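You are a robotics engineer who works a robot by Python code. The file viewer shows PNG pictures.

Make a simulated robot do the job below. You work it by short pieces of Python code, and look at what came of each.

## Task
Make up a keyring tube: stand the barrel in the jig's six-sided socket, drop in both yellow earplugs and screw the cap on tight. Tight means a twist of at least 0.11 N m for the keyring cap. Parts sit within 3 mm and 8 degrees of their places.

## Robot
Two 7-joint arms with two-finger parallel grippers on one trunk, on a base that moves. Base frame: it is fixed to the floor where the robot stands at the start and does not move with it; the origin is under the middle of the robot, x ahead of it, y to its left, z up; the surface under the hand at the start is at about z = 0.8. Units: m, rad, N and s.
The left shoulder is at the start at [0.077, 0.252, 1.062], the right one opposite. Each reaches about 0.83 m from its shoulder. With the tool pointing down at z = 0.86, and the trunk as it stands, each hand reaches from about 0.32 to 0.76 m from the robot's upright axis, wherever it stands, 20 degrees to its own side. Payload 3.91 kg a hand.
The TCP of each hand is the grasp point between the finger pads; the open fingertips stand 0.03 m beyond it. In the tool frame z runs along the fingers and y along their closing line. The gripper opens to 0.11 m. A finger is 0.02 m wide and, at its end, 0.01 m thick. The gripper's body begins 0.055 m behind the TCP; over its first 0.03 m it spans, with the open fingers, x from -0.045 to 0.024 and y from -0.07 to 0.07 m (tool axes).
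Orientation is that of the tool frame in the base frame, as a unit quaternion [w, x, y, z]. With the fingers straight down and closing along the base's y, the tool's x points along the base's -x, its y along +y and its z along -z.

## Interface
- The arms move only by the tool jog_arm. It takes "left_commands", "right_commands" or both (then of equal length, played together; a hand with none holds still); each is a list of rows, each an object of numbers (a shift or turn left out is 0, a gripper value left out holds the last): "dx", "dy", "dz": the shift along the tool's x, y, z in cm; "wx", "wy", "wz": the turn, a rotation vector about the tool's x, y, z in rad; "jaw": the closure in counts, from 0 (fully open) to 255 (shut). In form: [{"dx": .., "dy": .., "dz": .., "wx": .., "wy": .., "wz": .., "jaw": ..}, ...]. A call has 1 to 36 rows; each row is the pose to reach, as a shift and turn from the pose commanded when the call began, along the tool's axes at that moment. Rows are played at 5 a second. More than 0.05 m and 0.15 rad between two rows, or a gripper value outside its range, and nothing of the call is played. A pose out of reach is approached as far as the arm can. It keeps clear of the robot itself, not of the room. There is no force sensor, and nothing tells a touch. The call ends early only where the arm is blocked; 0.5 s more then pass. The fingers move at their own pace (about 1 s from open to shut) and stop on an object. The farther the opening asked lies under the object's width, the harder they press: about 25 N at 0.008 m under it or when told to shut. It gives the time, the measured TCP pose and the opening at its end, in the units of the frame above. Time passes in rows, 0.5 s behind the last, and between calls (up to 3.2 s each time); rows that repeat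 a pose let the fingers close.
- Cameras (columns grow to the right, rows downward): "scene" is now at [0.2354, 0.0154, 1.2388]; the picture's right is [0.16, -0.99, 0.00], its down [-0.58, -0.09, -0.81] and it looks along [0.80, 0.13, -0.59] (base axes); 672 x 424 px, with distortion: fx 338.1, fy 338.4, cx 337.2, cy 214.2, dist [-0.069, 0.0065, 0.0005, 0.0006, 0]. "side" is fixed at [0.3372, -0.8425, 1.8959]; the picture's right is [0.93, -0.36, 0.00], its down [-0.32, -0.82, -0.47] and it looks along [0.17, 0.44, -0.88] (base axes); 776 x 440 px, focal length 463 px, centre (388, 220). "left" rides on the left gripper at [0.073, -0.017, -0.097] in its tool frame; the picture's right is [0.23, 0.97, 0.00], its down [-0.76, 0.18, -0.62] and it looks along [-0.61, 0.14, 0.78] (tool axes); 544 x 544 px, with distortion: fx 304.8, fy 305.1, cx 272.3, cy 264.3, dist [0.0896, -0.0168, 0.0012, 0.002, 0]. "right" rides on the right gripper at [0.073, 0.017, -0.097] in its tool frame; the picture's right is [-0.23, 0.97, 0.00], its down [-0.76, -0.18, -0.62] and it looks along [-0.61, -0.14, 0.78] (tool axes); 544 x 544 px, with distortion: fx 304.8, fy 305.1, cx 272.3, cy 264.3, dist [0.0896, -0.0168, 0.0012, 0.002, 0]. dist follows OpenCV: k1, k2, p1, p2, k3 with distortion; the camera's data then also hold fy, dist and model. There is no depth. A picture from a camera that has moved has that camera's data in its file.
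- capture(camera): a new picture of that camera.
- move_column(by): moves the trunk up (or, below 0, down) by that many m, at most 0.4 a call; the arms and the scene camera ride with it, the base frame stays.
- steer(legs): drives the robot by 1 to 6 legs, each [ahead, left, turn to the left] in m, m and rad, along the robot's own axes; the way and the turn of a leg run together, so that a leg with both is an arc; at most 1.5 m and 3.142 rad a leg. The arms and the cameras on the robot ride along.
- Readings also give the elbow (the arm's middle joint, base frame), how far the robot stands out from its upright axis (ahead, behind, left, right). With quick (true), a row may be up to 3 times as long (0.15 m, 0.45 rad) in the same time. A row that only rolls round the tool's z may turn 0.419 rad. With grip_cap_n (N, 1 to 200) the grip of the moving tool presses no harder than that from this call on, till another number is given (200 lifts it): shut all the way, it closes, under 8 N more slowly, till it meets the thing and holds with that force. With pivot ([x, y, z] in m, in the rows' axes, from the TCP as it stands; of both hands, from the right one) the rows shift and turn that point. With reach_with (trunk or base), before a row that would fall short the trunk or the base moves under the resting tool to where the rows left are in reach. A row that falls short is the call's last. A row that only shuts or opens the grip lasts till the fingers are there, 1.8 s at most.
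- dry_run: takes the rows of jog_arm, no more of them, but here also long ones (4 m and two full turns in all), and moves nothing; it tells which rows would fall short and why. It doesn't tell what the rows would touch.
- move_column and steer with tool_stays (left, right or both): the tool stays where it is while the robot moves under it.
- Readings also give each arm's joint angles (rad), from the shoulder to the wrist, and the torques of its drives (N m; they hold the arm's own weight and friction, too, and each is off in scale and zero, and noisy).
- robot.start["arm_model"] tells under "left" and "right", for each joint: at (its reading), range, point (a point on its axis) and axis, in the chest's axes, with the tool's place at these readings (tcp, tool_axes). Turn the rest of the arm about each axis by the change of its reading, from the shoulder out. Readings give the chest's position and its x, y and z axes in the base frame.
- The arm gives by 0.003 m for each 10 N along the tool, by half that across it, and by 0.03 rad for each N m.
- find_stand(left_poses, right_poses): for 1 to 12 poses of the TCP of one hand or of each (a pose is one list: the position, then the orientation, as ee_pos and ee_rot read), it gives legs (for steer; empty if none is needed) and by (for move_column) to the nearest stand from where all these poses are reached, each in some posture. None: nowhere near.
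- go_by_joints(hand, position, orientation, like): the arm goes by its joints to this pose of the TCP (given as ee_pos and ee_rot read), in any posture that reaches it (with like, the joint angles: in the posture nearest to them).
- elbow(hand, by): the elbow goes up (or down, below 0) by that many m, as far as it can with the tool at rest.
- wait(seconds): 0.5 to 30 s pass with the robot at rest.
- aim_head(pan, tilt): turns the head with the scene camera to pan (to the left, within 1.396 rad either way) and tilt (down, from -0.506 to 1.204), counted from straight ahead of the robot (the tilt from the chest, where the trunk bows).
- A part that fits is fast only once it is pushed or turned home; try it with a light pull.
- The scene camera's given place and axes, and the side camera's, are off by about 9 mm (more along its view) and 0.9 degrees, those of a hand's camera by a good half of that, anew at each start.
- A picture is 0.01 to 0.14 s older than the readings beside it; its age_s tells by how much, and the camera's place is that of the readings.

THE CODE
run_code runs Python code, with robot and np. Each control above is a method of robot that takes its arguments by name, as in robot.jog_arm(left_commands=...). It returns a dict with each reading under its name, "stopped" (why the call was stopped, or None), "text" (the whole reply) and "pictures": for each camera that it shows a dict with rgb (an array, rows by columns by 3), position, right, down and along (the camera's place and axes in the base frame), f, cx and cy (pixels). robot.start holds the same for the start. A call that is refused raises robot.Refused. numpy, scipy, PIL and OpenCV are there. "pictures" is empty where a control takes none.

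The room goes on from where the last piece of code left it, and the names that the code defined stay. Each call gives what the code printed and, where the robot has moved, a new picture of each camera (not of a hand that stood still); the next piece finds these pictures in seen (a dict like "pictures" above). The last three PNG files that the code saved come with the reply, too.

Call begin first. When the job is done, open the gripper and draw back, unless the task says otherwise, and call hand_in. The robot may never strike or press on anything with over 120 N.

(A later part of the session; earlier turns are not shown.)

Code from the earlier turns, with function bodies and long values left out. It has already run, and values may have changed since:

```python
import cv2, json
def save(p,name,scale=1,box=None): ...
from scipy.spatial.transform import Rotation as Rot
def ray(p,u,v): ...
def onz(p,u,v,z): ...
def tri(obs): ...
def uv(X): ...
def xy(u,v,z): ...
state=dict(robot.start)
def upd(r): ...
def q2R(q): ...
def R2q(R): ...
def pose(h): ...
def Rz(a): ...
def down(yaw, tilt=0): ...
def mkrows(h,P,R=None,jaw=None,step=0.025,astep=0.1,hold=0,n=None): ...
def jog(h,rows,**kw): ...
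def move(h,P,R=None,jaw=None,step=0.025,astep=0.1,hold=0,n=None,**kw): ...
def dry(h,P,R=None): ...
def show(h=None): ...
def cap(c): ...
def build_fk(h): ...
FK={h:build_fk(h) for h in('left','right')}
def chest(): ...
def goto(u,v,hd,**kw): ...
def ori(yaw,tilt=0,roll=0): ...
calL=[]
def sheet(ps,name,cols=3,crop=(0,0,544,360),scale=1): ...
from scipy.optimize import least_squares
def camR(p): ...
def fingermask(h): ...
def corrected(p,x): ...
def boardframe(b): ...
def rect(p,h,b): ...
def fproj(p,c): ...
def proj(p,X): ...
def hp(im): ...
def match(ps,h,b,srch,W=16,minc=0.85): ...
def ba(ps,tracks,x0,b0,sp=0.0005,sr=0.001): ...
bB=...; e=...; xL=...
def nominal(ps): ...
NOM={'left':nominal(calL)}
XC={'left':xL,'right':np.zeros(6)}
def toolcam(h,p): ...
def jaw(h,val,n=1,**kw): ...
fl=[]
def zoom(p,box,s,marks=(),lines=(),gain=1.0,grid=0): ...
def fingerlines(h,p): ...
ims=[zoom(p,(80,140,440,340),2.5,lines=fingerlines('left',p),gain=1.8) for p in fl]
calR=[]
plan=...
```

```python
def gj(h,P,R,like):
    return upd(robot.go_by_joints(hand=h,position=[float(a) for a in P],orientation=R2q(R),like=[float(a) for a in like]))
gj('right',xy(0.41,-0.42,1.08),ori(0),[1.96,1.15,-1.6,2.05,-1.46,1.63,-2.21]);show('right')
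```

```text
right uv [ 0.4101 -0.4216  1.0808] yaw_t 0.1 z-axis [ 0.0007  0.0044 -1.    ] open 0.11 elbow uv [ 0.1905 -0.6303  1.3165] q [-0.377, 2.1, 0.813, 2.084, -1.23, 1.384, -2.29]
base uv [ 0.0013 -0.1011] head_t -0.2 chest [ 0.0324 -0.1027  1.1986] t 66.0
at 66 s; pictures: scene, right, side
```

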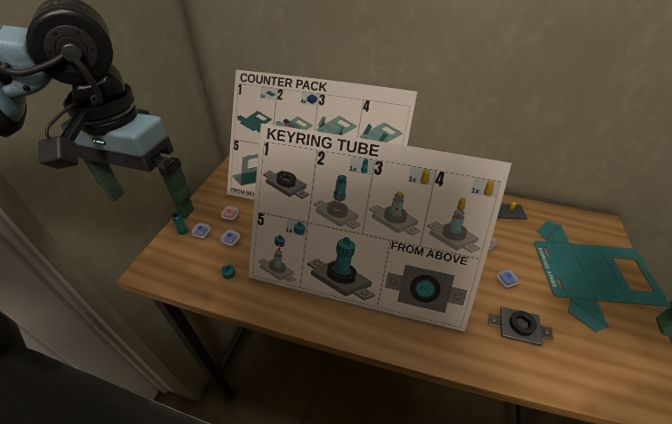

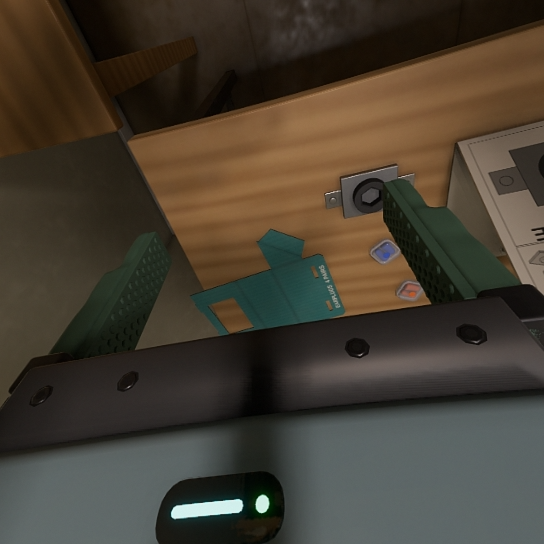

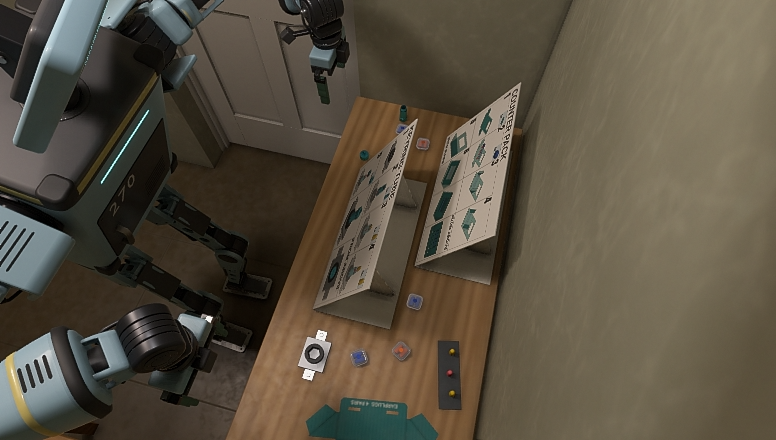

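```python
RNG=np.array(robot.start['arm_model']['left']['range'])
def ik(h,P,R,like,wt=None,cp=None,cR=None):
    if cp is None: cp,cR=chest()
    like=np.array(like,float);wt=np.ones(7)*0.002 if wt is None else np.array(wt)
    def f(q):
        p,Rr,js=FK[h](q)
        return np.concatenate([cp+cR@p-P,0.2*Rot.from_matrix((cR@Rr).T@R).as_rotvec(),wt*(q-like)])
    s=least_squares(f,np.clip(like,RNG[:,0]+1e-3,RNG[:,1]-1e-3),bounds=(RNG[:,0],RNG[:,1]))
    js=FK[h](s.x)[2]
    return s.x,np.linalg.norm(s.fun[:6]),uv(cp+cR@js[3])
def jpath(h,q0,q1):
    cp,cR=chest()
    for s in np.linspace(0,1,6):
        p,R,js=FK[h]((1-s)*np.array(q0)+s*np.array(q1));print(uv(cp+cR@p),uv(cp+cR@js[3]))
qa=ik('right',xy(0.41,-0.42,1.08),ori(0),[1.96,1.15,-1.6,2.05,-1.46,1.63,-2.21]);print(qa)
jpath('right',state['right_joint angles'],qa[0])
for P in [(0.33,-0.52,1.08),(0.30,-0.55,1.08)]:
    qb=ik('right',xy(*P),ori(0),[1.96,1.5,-1.6,2.05,-1.46,1.63,-2.21]);print(qb)
    qc=ik('right',xy(*P),ori(0),state['right_joint angles']);print(qc)
    jpath('right',qc[0],qb[0])
```

```text
(array([ 2.0943,  1.1533, -1.5104,  2.087 , -1.4084,  1.7195, -2.1993]), np.float64(2.879043565077737e-06), array([ 0.2078, -0.6477,  1.2197]))
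[ 0.4108 -0.4211  1.0799] [ 0.189  -0.6318  1.316 ]
[ 0.383  -0.5174  1.0959] [ 0.1043 -0.6654  1.3018]
[ 0.36   -0.546   1.0756] [ 0.0651 -0.6844  1.244 ]
[ 0.3675 -0.515   1.0517] [ 0.0861 -0.6868  1.187 ]
[ 0.3906 -0.4587  1.0528] [ 0.1478 -0.6736  1.1731]
[ 0.41 -0.42  1.08] [ 0.2078 -0.6477  1.2197]
(array([ 2.0974,  1.5598, -1.4644,  2.2357, -1.3984,  1.7832, -2.4526]), np.float64(7.1454880540791126e-06), array([ 0.0802, -0.6874,  1.2002]))
(array([-0.2741,  1.5843,  0.9018,  2.2361, -1.3944,  1.7732, -2.4544]), np.float64(2.0320744606048368e-05), array([ 0.0794, -0.6873,  1.2031]))
[ 0.33 -0.52  1.08] [ 0.0794 -0.6873  1.2031]
[ 0.3288 -0.5219  1.0799] [ 0.0772 -0.6876  1.2023]
[ 0.3283 -0.5225  1.0794] [ 0.0763 -0.6877  1.2007]
[ 0.3285 -0.5218  1.079 ] [ 0.0769 -0.6877  1.1993]
[ 0.3293 -0.5206  1.0791] [ 0.0786 -0.6875  1.199 ]
[ 0.33 -0.52  1.08] [ 0.0802 -0.6874  1.2002]
(array([ 2.0953,  1.6965, -1.4433,  2.2638, -1.3979,  1.8064, -2.5606]), np.float64(1.108886333261229e-05), array([ 0.0351, -0.6885,  1.1933]))
(array([ 0.6421,  2.2024, -0.3957,  2.2639, -1.109 ,  1.1651, -2.7674]), np.float64(7.596915094578494e-05), array([ 0.0226, -0.63  ,  1.379 ]))
[ 0.3  -0.55  1.08] [ 0.0226 -0.63    1.379 ]
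[ 0.2808 -0.5678  1.079 ] [-0.0145 -0.6501  1.3341]
[ 0.2722 -0.5713  1.0715] [-0.0289 -0.666   1.2843]
[ 0.2746 -0.5658  1.0656] [-0.0217 -0.6776  1.2394]
[ 0.2854 -0.557   1.0672] [ 0.0021 -0.6851  1.2073]
[ 0.3  -0.55  1.08] [ 0.0351 -0.6885  1.1933]
at 66 s; pictures: none, as the robot has not moved
```

```python
move('right',xy(0.335,-0.515,1.08),ori(0));show('right')
qb=ik('right',xy(0.335,-0.515,1.08),ori(0),[1.7,1.55,-1.2,2.2,-1.4,1.78,-2.45]);print(qb)
gj('right',xy(0.335,-0.515,1.08),ori(0),qb[0]);show('right')
```

```text
right uv [ 0.3338 -0.5152  1.0795] yaw_t 0.1 z-axis [ 0.0044 -0.0007 -1.    ] open 0.11 elbow uv [ 0.0873 -0.6854  1.2131] q [-0.122, 1.62, 0.726, 2.234, -1.389, 1.733, -2.442]
base uv [ 0.0013 -0.1011] head_t -0.2 chest [ 0.0323 -0.1027  1.1986] t 67.5
(array([ 1.7694,  1.5335, -1.1331,  2.2293, -1.4037,  1.792 , -2.434 ]), np.float64(1.561700311663846e-06), array([ 0.0888, -0.6866,  1.1977]))
right uv [ 0.335  -0.5161  1.0798] yaw_t 0.1 z-axis [-0.0019 -0.0006 -1.    ] open 0.11 elbow uv [ 0.0873 -0.6854  1.2131] q [-0.113, 1.62, 0.719, 2.229, -1.384, 1.737, -2.445]
base uv [ 0.0013 -0.1011] head_t -0.2 chest [ 0.0324 -0.1027  1.1984] t 72.1
at 72 s; pictures: scene, right, side
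```

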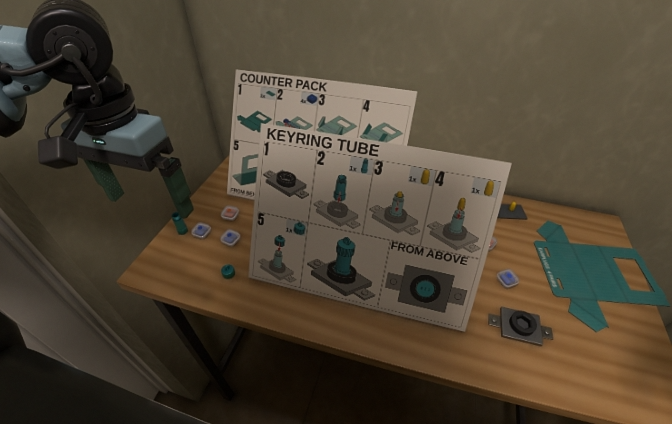

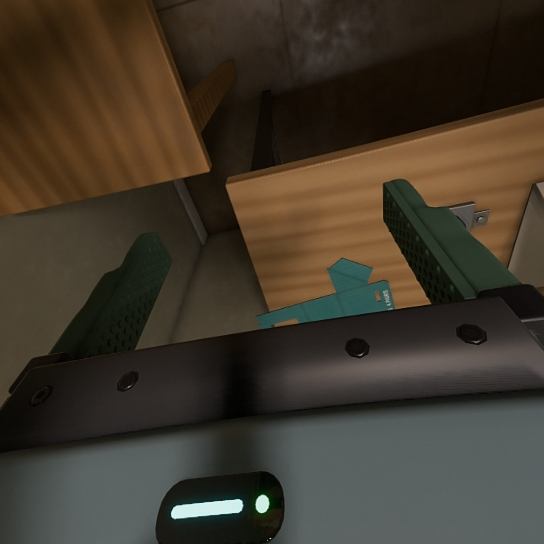

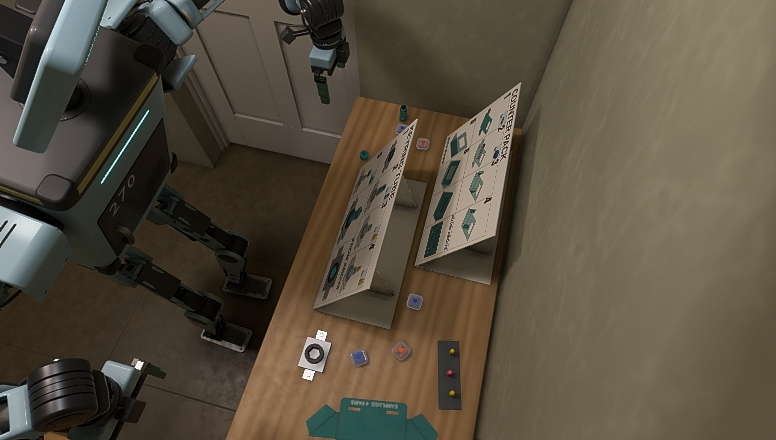

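```python
print(state['text'][:200])
move('right',xy(0.25,-0.56,1.08),ori(0));show('right')
dz=1.19-state['right_elbow'][2]
if abs(dz)>0.015: upd(robot.elbow(hand='right',by=float(dz)));show('right')
```

```text
clock: 72.1
left_ee_pos: [0.4984, -0.0261, 1.0788]
left_ee_rot: [0.001, 0.307, 0.952, 0.0]
left_opening: 0.1098
left_joint angles: [2.347, 1.258, -1.819, 2.007, -1.395, 1.651, -2.396]
left_joint torqu
right uv [ 0.2505 -0.5593  1.0798] yaw_t 0.1 z-axis [ 0.0019  0.0006 -1.    ] open 0.11 elbow uv [ 0.0016 -0.6834  1.1325] q [-0.459, 1.264, 1.271, 2.374, -1.41, 2.009, -2.583]
base uv [ 0.0013 -0.1011] head_t -0.2 chest [ 0.0323 -0.1034  1.1971] t 73.4
right uv [ 0.251  -0.5585  1.0797] yaw_t 0.1 z-axis [-0.0019 -0.0006 -1.    ] open 0.11 elbow uv [-0.02   -0.6806  1.1915] q [-1.026, 1.283, 1.663, 2.37, -1.4, 1.815, -2.616]
base uv [ 0.0013 -0.1011] head_t -0.2 chest [ 0.0281 -0.1029  1.2073] t 75.1
at 75 s; pictures: scene, right, side
```

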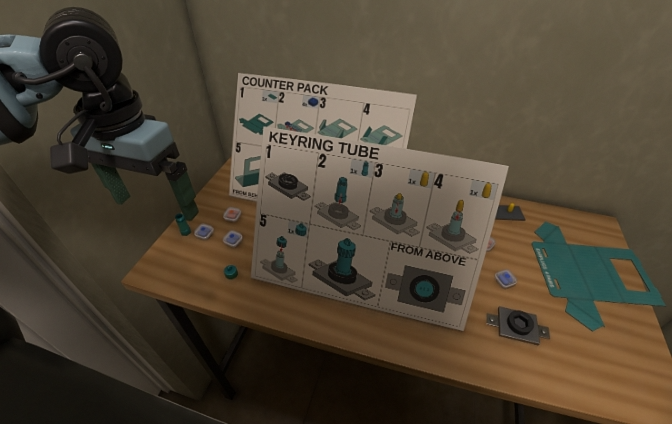

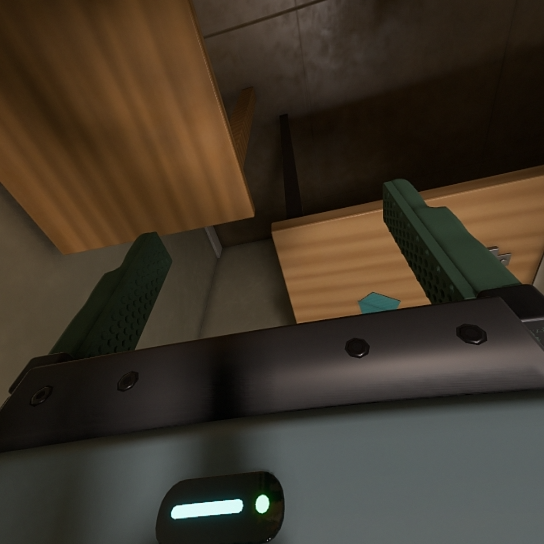

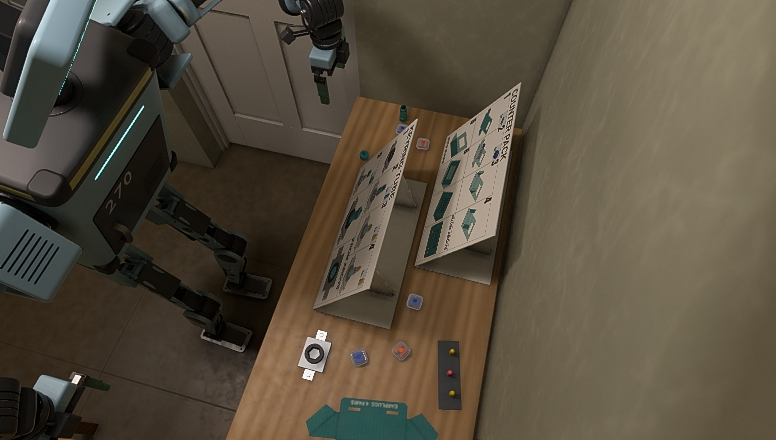

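```python
move('right',xy(0.29,-0.52,1.0),ori(0,25));show('right')
upd(robot.elbow(hand='right',by=float(1.07-state['right_elbow'][2])));show('right')
print(dry('right',xy(0.43,-0.38,1.0),ori(0,25)))
move('right',xy(0.43,-0.38,1.0),ori(0,25));show('right')
```

```text
right uv [ 0.2744 -0.5371  1.0322] yaw_t -0.2 z-axis [ 0.2584 -0.0003 -0.966 ] open 0.11 elbow uv [-0.0474 -0.6723  1.1595] q [-0.901, 1.18, 1.417, 2.515, -1.663, 1.525, -2.588]
base uv [ 0.0013 -0.1011] head_t -0.2 chest [ 0.0313 -0.1036  1.2013] t 76.2
right uv [ 0.2748 -0.5374  1.0324] yaw_t -0.2 z-axis [ 0.2596  0.0022 -0.9657] open 0.11 elbow uv [-0.0168 -0.6581  1.0706] q [-0.244, 1.061, 0.955, 2.512, -1.74, 1.845, -2.632]
base uv [ 0.0013 -0.1011] head_t -0.2 chest [ 0.031  -0.1035  1.2012] t 77.9
right hand would fall short: row 1, 2 (row 1: joint 4 at its end (1 is at the shoulder); short by 0.012 m and 0.017 rad; another posture of the arm reaches the last pose; with reach_with the robot looks for a place from which the rows are in reach)
right uv [ 0.2843 -0.5306  1.0291] yaw_t -0.2 z-axis [ 0.2675  0.0028 -0.9636] open 0.11 elbow uv [-0.0088 -0.6625  1.081 ] q [-0.262, 1.112, 0.934, 2.513, -1.74, 1.791, -2.587]
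base uv [ 0.0013 -0.1011] head_t -0.2 chest [ 0.0317 -0.103   1.1994] t 78.6
at 79 s; pictures: scene, right, side
```

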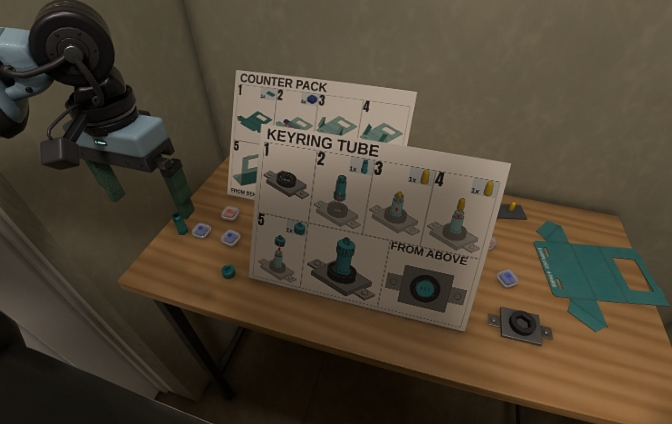

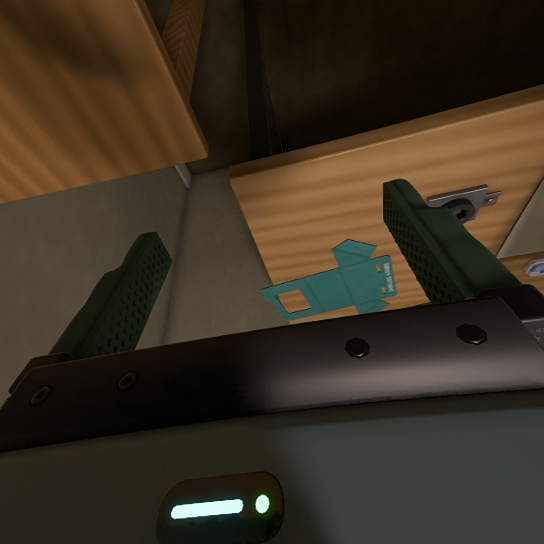

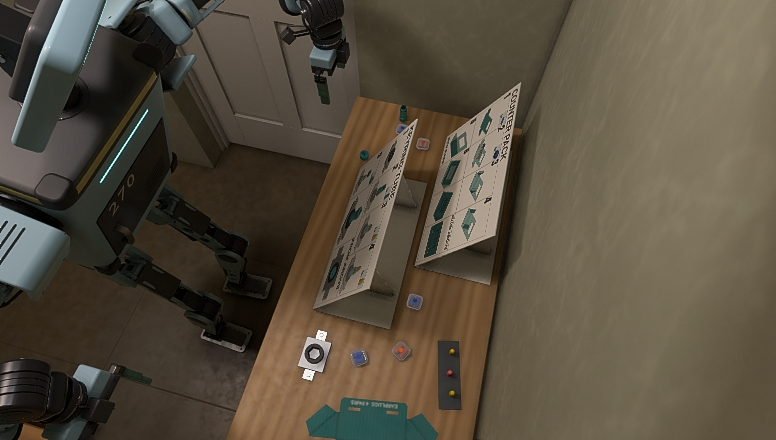

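```python
def smove(h,P,R=None,**kw):
    t=dry(h,P,R)
    if 'every row' not in t: print('NOT MOVED:',t);return False
    move(h,P,R,**kw);return True
smove('right',xy(0.42,-0.53,1.02),ori(0,15));show('right')
smove('right',xy(0.45,-0.33,1.04),ori(0,5));show('right')
```

```text
right uv [ 0.4172 -0.5291  1.0202] yaw_t -0.2 z-axis [ 0.2554  0.0029 -0.9668] open 0.11 elbow uv [ 0.1009 -0.6847  1.2311] q [-0.257, 1.703, 0.583, 2.121, -1.649, 1.271, -2.494]
base uv [ 0.0013 -0.1011] head_t -0.2 chest [ 0.032  -0.103   1.1995] t 80.2
right uv [ 0.4518 -0.328   1.0406] yaw_t 0.1 z-axis [ 0.0922  0.0005 -0.9957] open 0.11 elbow uv [ 0.2645 -0.5577  1.345 ] q [-0.534, 2.419, 0.82, 2.035, -1.295, 1.101, -2.072]
base uv [ 0.0013 -0.1011] head_t -0.2 chest [ 0.0305 -0.1024  1.2036] t 82.5
at 82 s; pictures: scene, right, side
```

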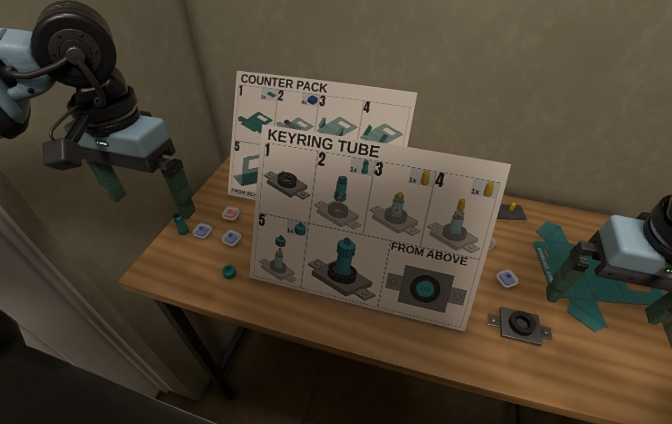

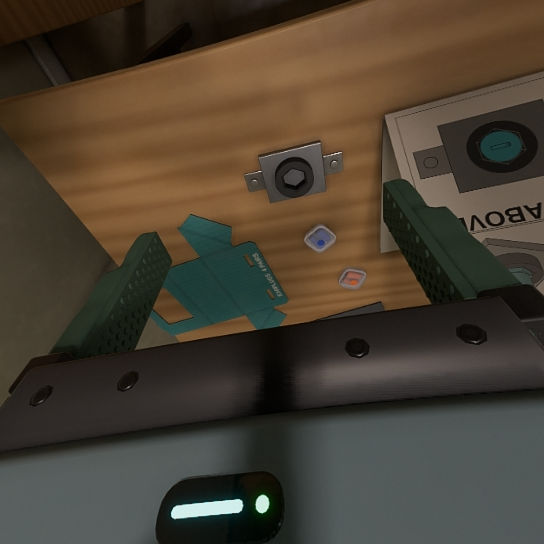

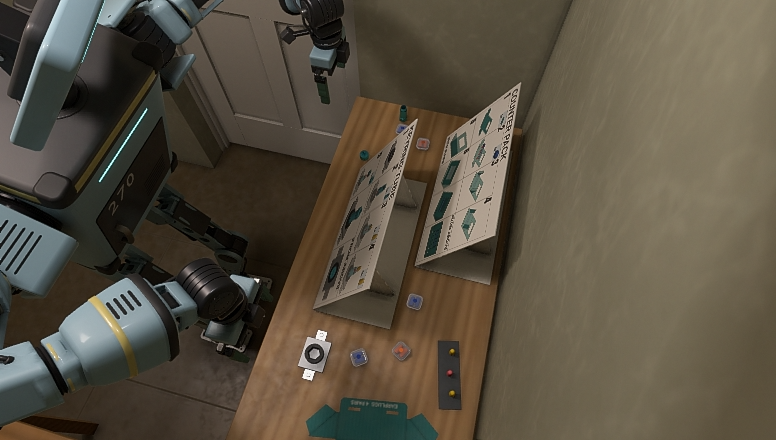

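```python
smove('right',xy(0.42,-0.53,1.02),ori(0,15))
smove('right',xy(0.30,-0.56,1.02),ori(0,15));print(state['right_joint angles'],uv(state['right_elbow']))
if state['right_joint angles'][1]<1.6:
    for u in(0.33,0.36,0.39,0.42,0.45):
        upd(robot.elbow(hand='right',by=-0.12));print(' e',state['right_joint angles'],uv(state['right_elbow']))
        smove('right',xy(u,-0.56,1.02),ori(0,20),step=0.04);print(u,state['right_joint angles'],uv(state['right_elbow']))
```

```text
[-0.253, 1.107, 0.888, 2.402, -1.792, 1.763, -2.698] [-0.012  -0.6626  1.0778]
 e [0.075, 0.937, 0.723, 2.398, -1.894, 2.007, -2.777] [ 0.018  -0.6334  1.0143]
0.33 [0.04, 1.018, 0.679, 2.368, -1.922, 1.833, -2.738] [ 0.0206 -0.6479  1.0367]
 e [0.227, 0.866, 0.62, 2.37, -2.016, 2.012, -2.822] [ 0.0446 -0.6196  0.99  ]
0.36 [0.243, 0.995, 0.506, 2.281, -1.984, 1.878, -2.777] [ 0.0537 -0.6416  1.0244]
 e [0.354, 0.878, 0.489, 2.283, -2.063, 2.005, -2.84] [ 0.0734 -0.619   0.9947]
0.39 [0.398, 0.981, 0.358, 2.196, -2.04, 1.887, -2.796] [ 0.0849 -0.6378  1.0217]
 e [0.48, 0.86, 0.375, 2.197, -2.124, 2.009, -2.868] [ 0.0995 -0.6127  0.9942]
0.42 [0.572, 0.953, 0.22, 2.108, -2.091, 1.915, -2.813] [ 0.1149 -0.6295  1.0171]
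 e [0.6, 0.869, 0.253, 2.11, -2.154, 1.99, -2.868] [ 0.123  -0.6165  1.0016]
0.45 [0.695, 0.93, 0.103, 2.011, -2.138, 1.899, -2.841] [ 0.1402 -0.6238  1.0213]
at 95 s; pictures: scene, right, side
```

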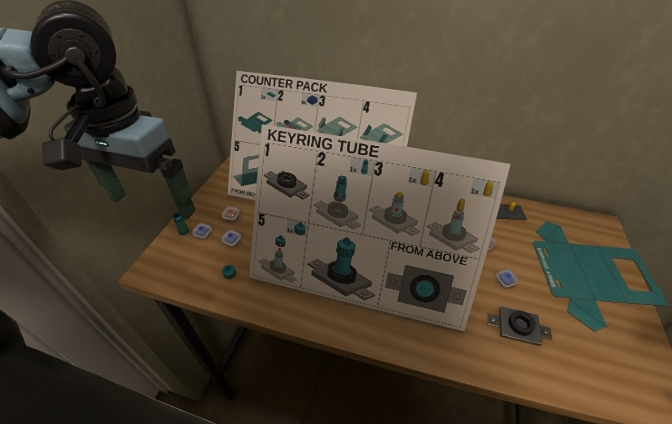

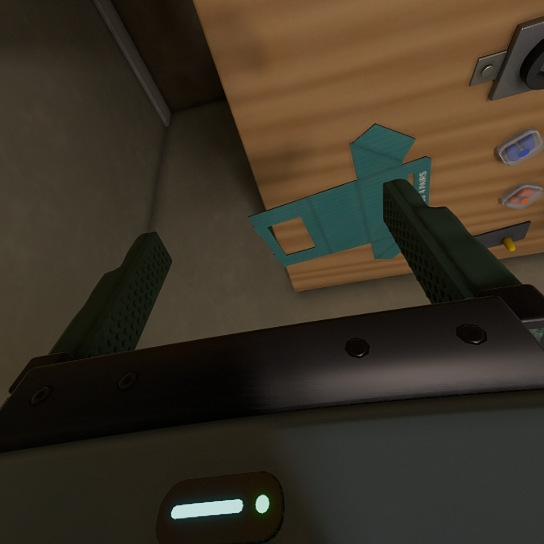

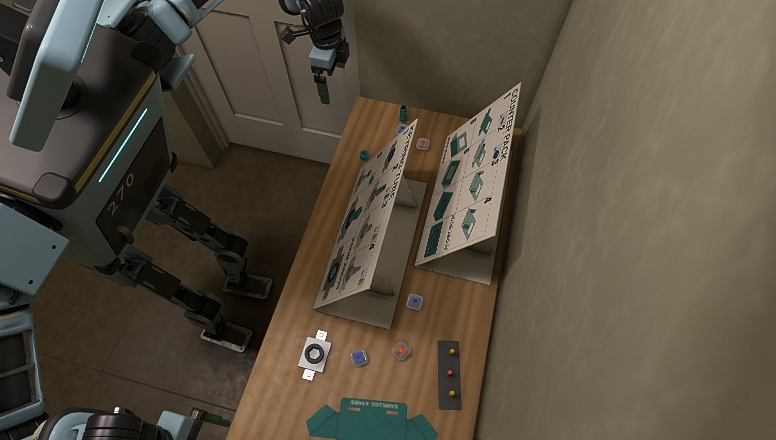

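```python
smove('right',xy(0.48,-0.42,1.02),ori(0,20),step=0.04);show('right')
smove('right',xy(0.46,-0.25,1.04),ori(0,10),step=0.04);show('right')
calR=[]
if state['right_joint angles'][0]>1:
  for u,v,z,y,t,ro in plan:
    if smove('right',xy(u,v,z),ori(y,t,ro),hold=2): calR.append(cap('right'))
  show('right')
  sheet(calR,'a.png',cols=4,scale=0.7)
  NOM['right']=nominal(calR);print(NOM['right'])
  xR=np.zeros(6);bR=bB.copy()
  for srch in(25,8,4):
    tr=match([corrected(p,xR) for p in calR],'right',bR,srch,minc=0.8 if srch>10 else 0.88)
    xR,bR,e,sd=ba(calR,tr,xR,bR)
    print(len(tr),xR*1000,bR,sd*1000)
  print(e*1000);XC['right']=xR
```

```text
right uv [ 0.4798 -0.4205  1.0198] yaw_t -0.2 z-axis [ 0.3498 -0.0013 -0.9368] open 0.11 elbow uv [ 0.2126 -0.6071  1.0604] q [1.122, 0.915, -0.548, 2.094, -2.112, 1.824, -2.377]
base uv [ 0.0012 -0.1012] head_t -0.2 chest [ 0.0303 -0.1027  1.2024] t 96.5
right uv [ 0.4607 -0.2507  1.0424] yaw_t 0.0 z-axis [ 0.1702 -0.0016 -0.9854] open 0.11 elbow uv [ 0.3284 -0.5288  1.1379] q [1.688, 0.62, -1.173, 2.004, -1.815, 1.84, -1.864]
base uv [ 0.0013 -0.1011] head_t -0.2 chest [ 0.0318 -0.1036  1.2016] t 98.2
right uv [ 0.4699 -0.098   1.1212] yaw_t 0.1 z-axis [ 0.0841  0.0063 -0.9964] open 0.11 elbow uv [ 0.3743 -0.395   1.265 ] q [2.142, 0.201, -1.487, 1.581, -1.442, 1.674, -1.758]
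base uv [ 0.0013 -0.1011] head_t -0.2 chest [ 0.0311 -0.1026  1.2011] t 120.5
(array([ 0.0734,  0.0169, -0.0986]), array([[-0.2275, -0.7617, -0.6067],
       [ 0.9738, -0.1772, -0.1426],
       [ 0.0011, -0.6232,  0.7821]]))
obs 977 median px 0.04695292647323816
109 [ 2.2404 -0.4645 -8.4819  3.6657  0.1197  2.7178] [-0.0442  0.0039  0.0166] [0.5441 0.601  0.9514 0.9138 1.4882 1.5097 0.9892 1.6983 0.4879]
obs 834 median px 0.042041711977180464
100 [ 2.2095 -0.5789 -8.4893  3.206   0.2994  2.2663] [-0.0443  0.004   0.0166] [0.552  0.6059 0.9538 0.9406 1.5127 1.5429 1.0167 1.724  0.4894]
obs 829 median px 0.0402815842772821
101 [ 2.2427 -0.6764 -8.4797  3.0334  0.2616  2.0817] [-0.0442  0.004   0.0166] [0.5547 0.6135 0.9549 0.9562 1.5219 1.5554 1.0147 1.7306 0.4905]
[[ 0.7631 -0.2348  0.6443  0.0562 -0.1102  0.9822]
 [-0.9095  0.3398 -0.6874 -0.138  -0.7326 -0.3919]
 [-0.0088 -0.2208  0.0637 -0.0252  0.9702 -1.4396]
 [-0.1274 -0.6199  0.7079  0.3721  0.6096 -1.0743]
 [ 0.612   0.0277 -0.0903 -0.0026 -0.1015  0.8147]
 [-0.1226 -0.035  -1.1109  0.1653  0.4727 -0.1953]
 [ 0.0093 -0.0323  0.0937  0.5846  0.8578 -0.2013]
 [-0.2714 -0.1443 -0.0053 -0.3425 -0.2799  0.7787]
 [-0.2477 -0.2626  0.7786  0.5953 -1.1714 -0.4761]
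 [ 0.1855  0.8241  0.2748 -1.2826 -0.6287  0.4834]
 [ 0.1397  0.3515 -0.7538  0.0477  0.1165  0.7404]]
at 121 s; pictures: scene, right, side, a.png
```

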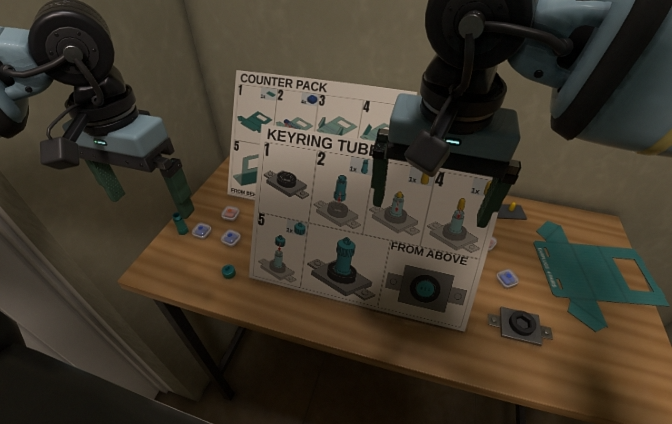

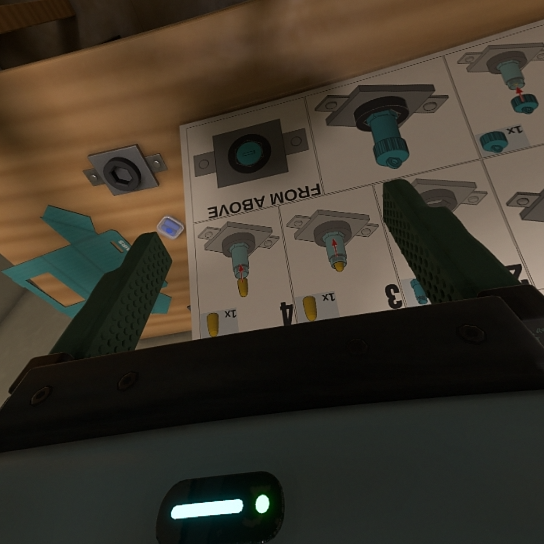

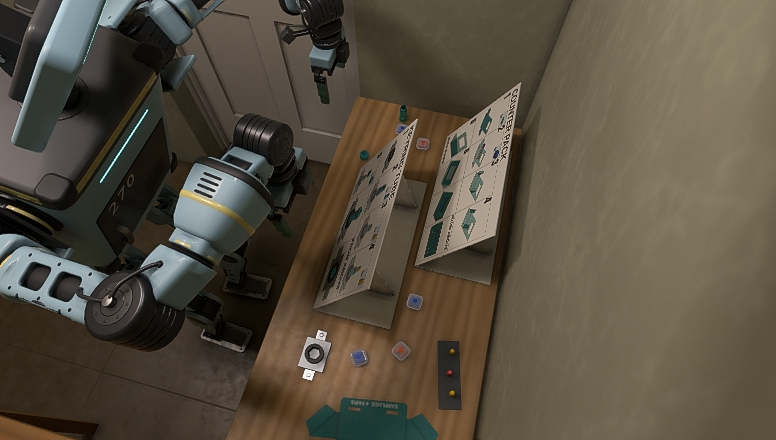

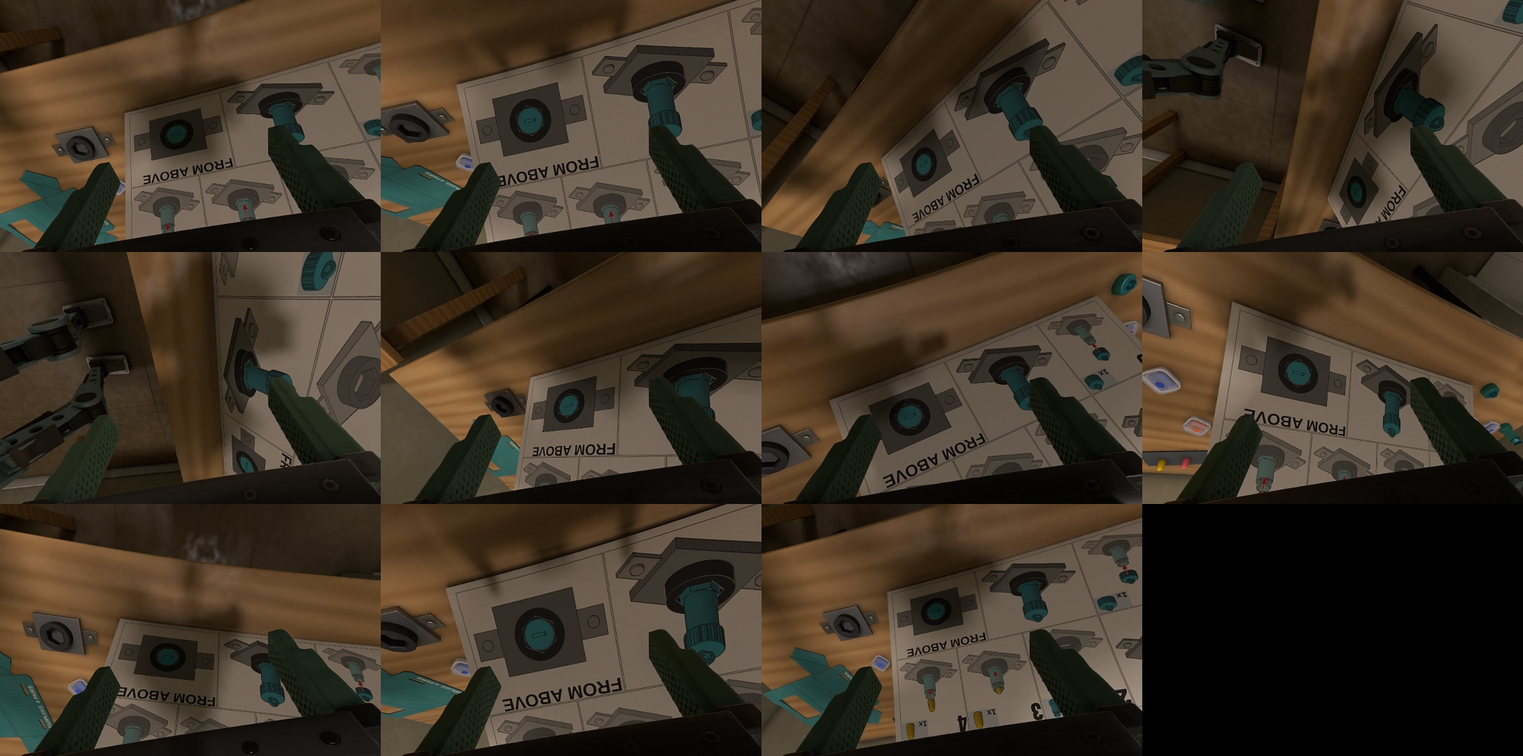

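```python
smove('right',xy(0.46,-0.1,1.0),ori(0,22))
fr=[]
for j in(0,100,190,255):
    jaw('right',j,2);fr.append(cap('right'))
jaw('right',0)
ims=[zoom(p,(100,140,460,340),2.5,lines=fingerlines('right',p),gain=1.8) for p in fr]
save(np.vstack([np.hstack(ims[:2]),np.hstack(ims[2:])]),'a.png')
def cc(h):
    p=corrected(cap(h),XC[h]);p['h']=h;return p
smove('right',xy(0.45,-0.32,1.0),ori(0,0))
jv=[]
for u,v,z,y,t in [(0.51,-0.32,0.90,0,0),(0.545,-0.32,0.90,0,-20),(0.52,-0.35,0.895,45,0),(0.53,-0.32,0.89,-30,0)]:
    if smove('right',xy(u,v,z),ori(y,t),hold=2): jv.append(cc('right'))
show('right')
sheet(jv,'b.png',cols=2,scale=1.6)
```

```text
right uv [ 0.5314 -0.3195  0.8873] yaw_t -29.2 z-axis [-0.0062  0.0036 -1.    ] open 0.1098 elbow uv [ 0.3291 -0.5341  1.1711] q [1.876, 0.644, -1.85, 1.553, -1.6, 1.262, -1.719]
base uv [ 0.0013 -0.1011] head_t -0.2 chest [ 0.0307 -0.103   1.2022] t 139.1
at 139 s; pictures: scene, right, side, a.png, b.png
```

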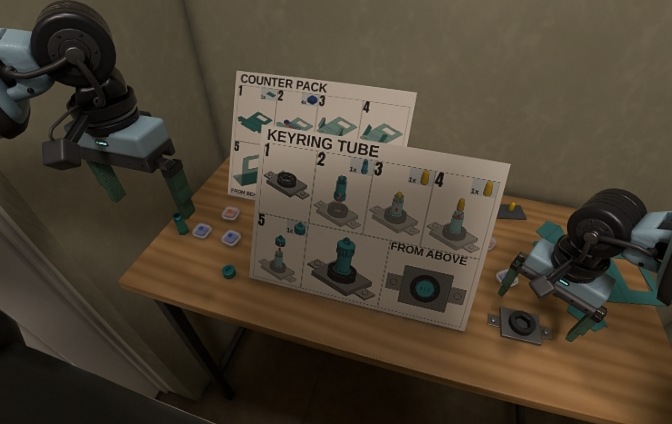

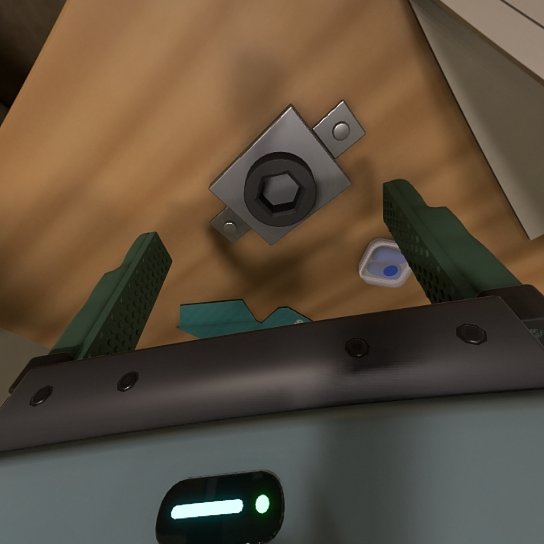

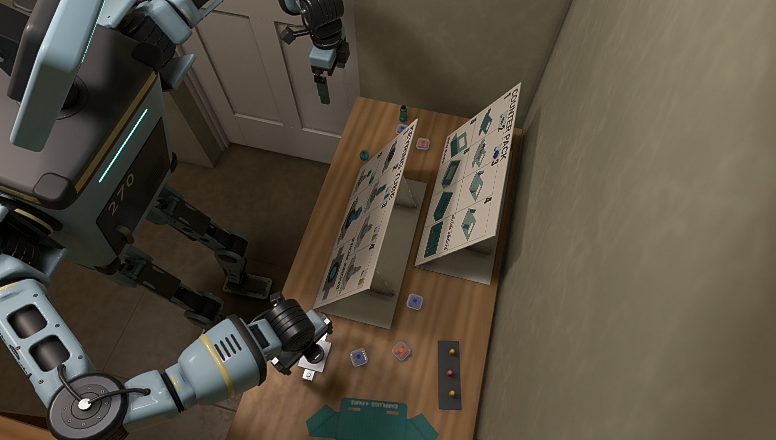

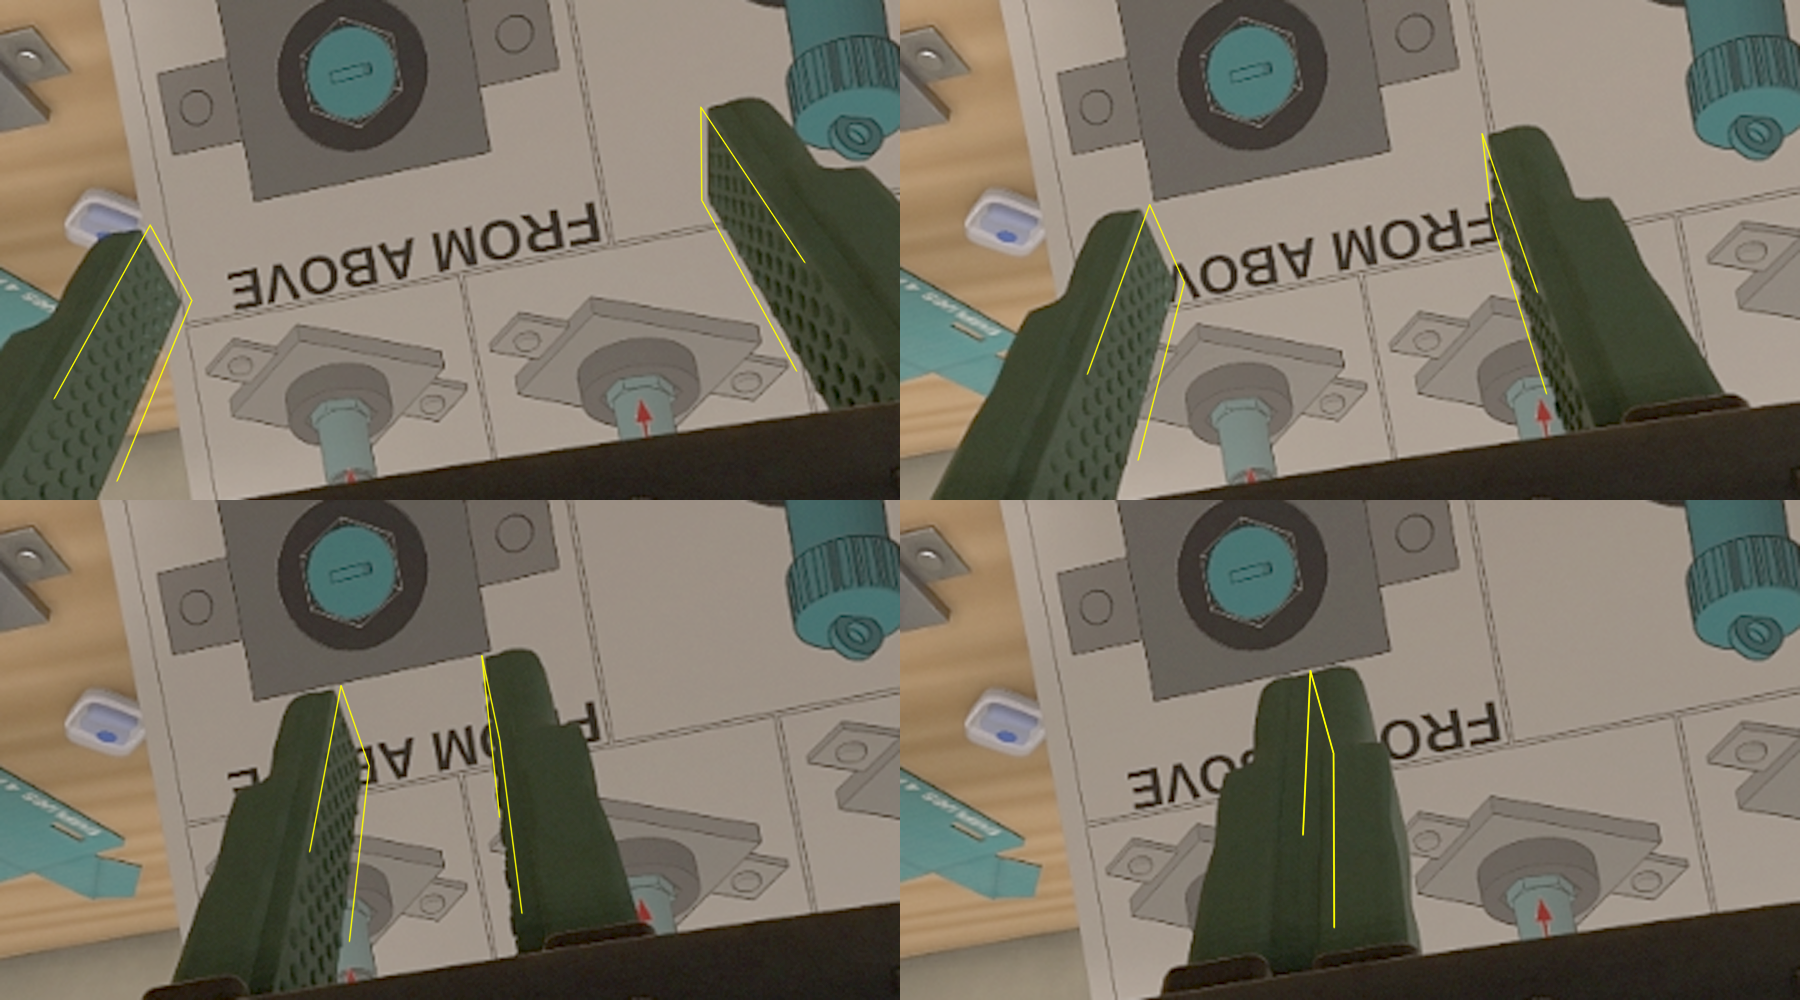

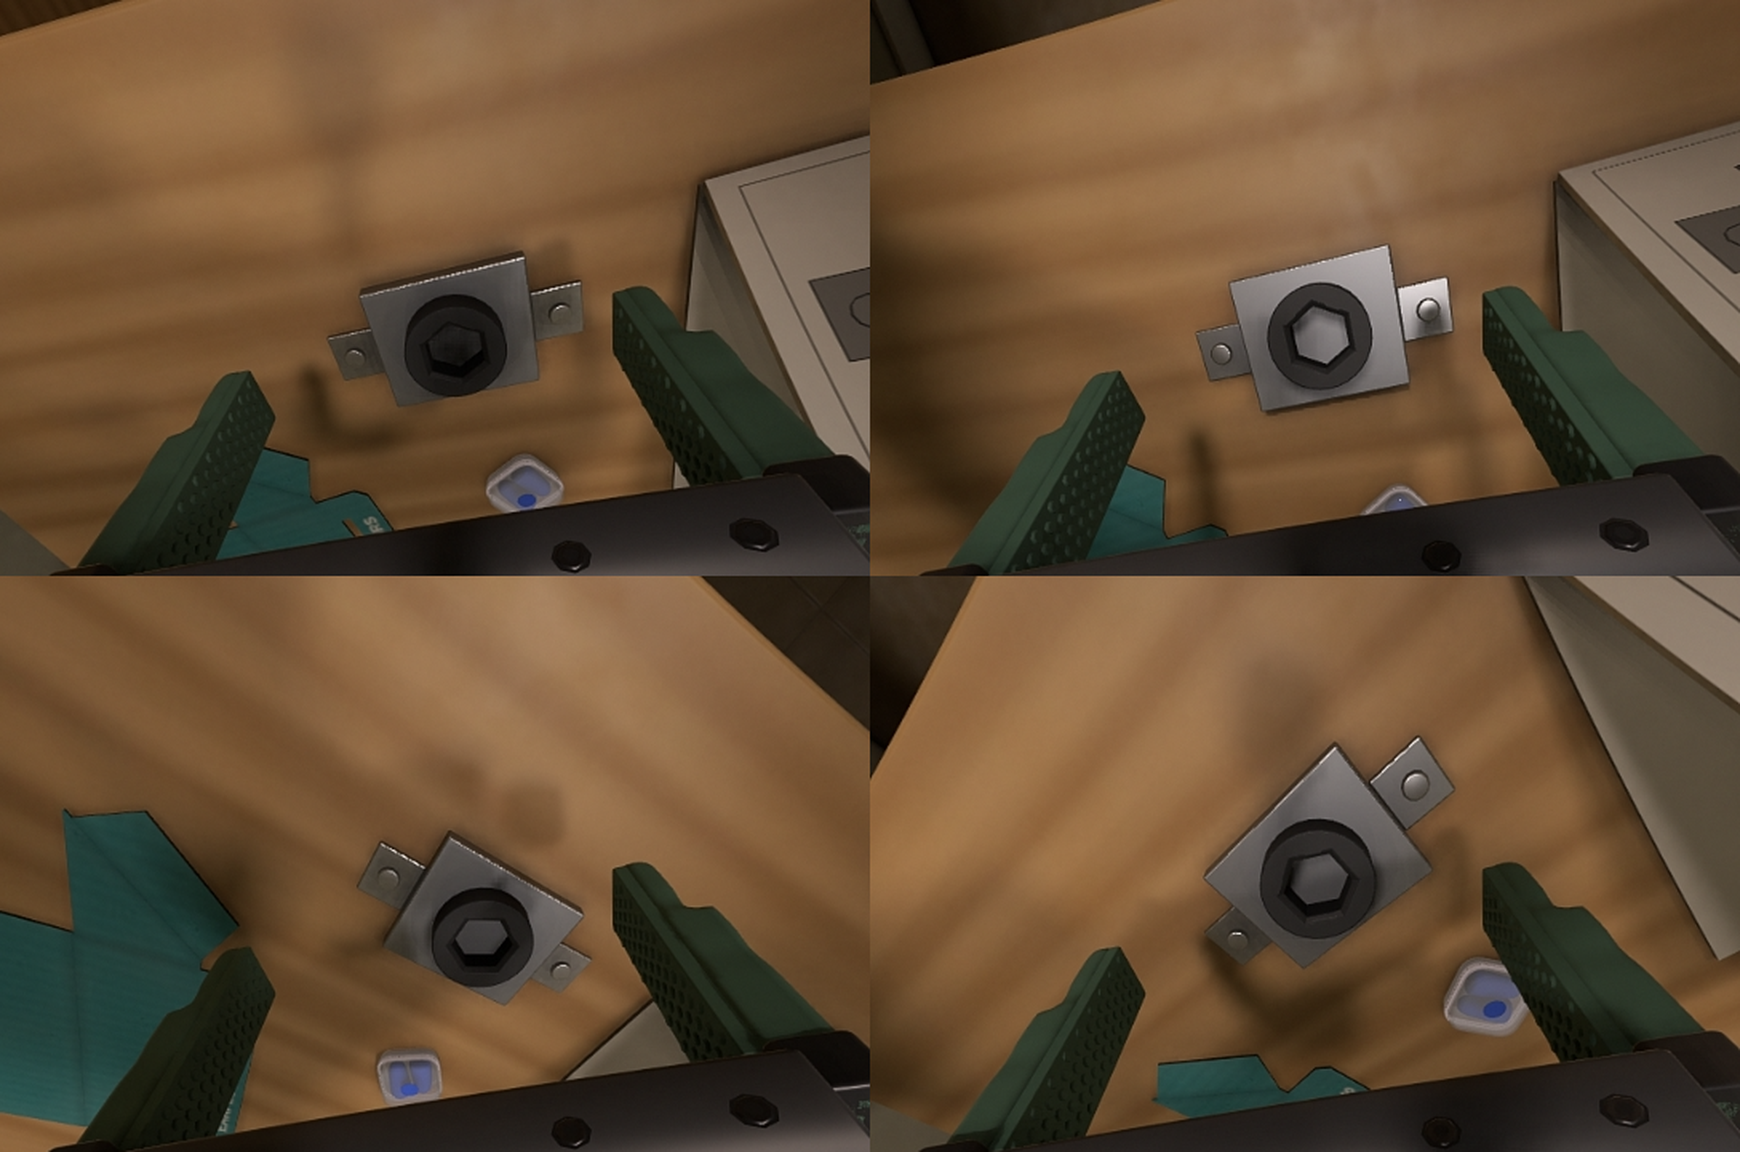

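```python
boxes=[(200,130,375,270),(195,135,370,275),(215,150,390,290),(200,95,375,235)]
boxes[3]=(200,105,375,245)
ims=[zoom(p,b,5,gain=1.8,grid=20) for p,b in zip(jv,boxes)]
save(np.vstack([np.hstack(ims[:2]),np.hstack(ims[2:])]),'a.png')
smove('right',xy(0.46,-0.38,1.0),ori(0,0));
```

```text
at 141 s; pictures: scene, right, side, a.png
```

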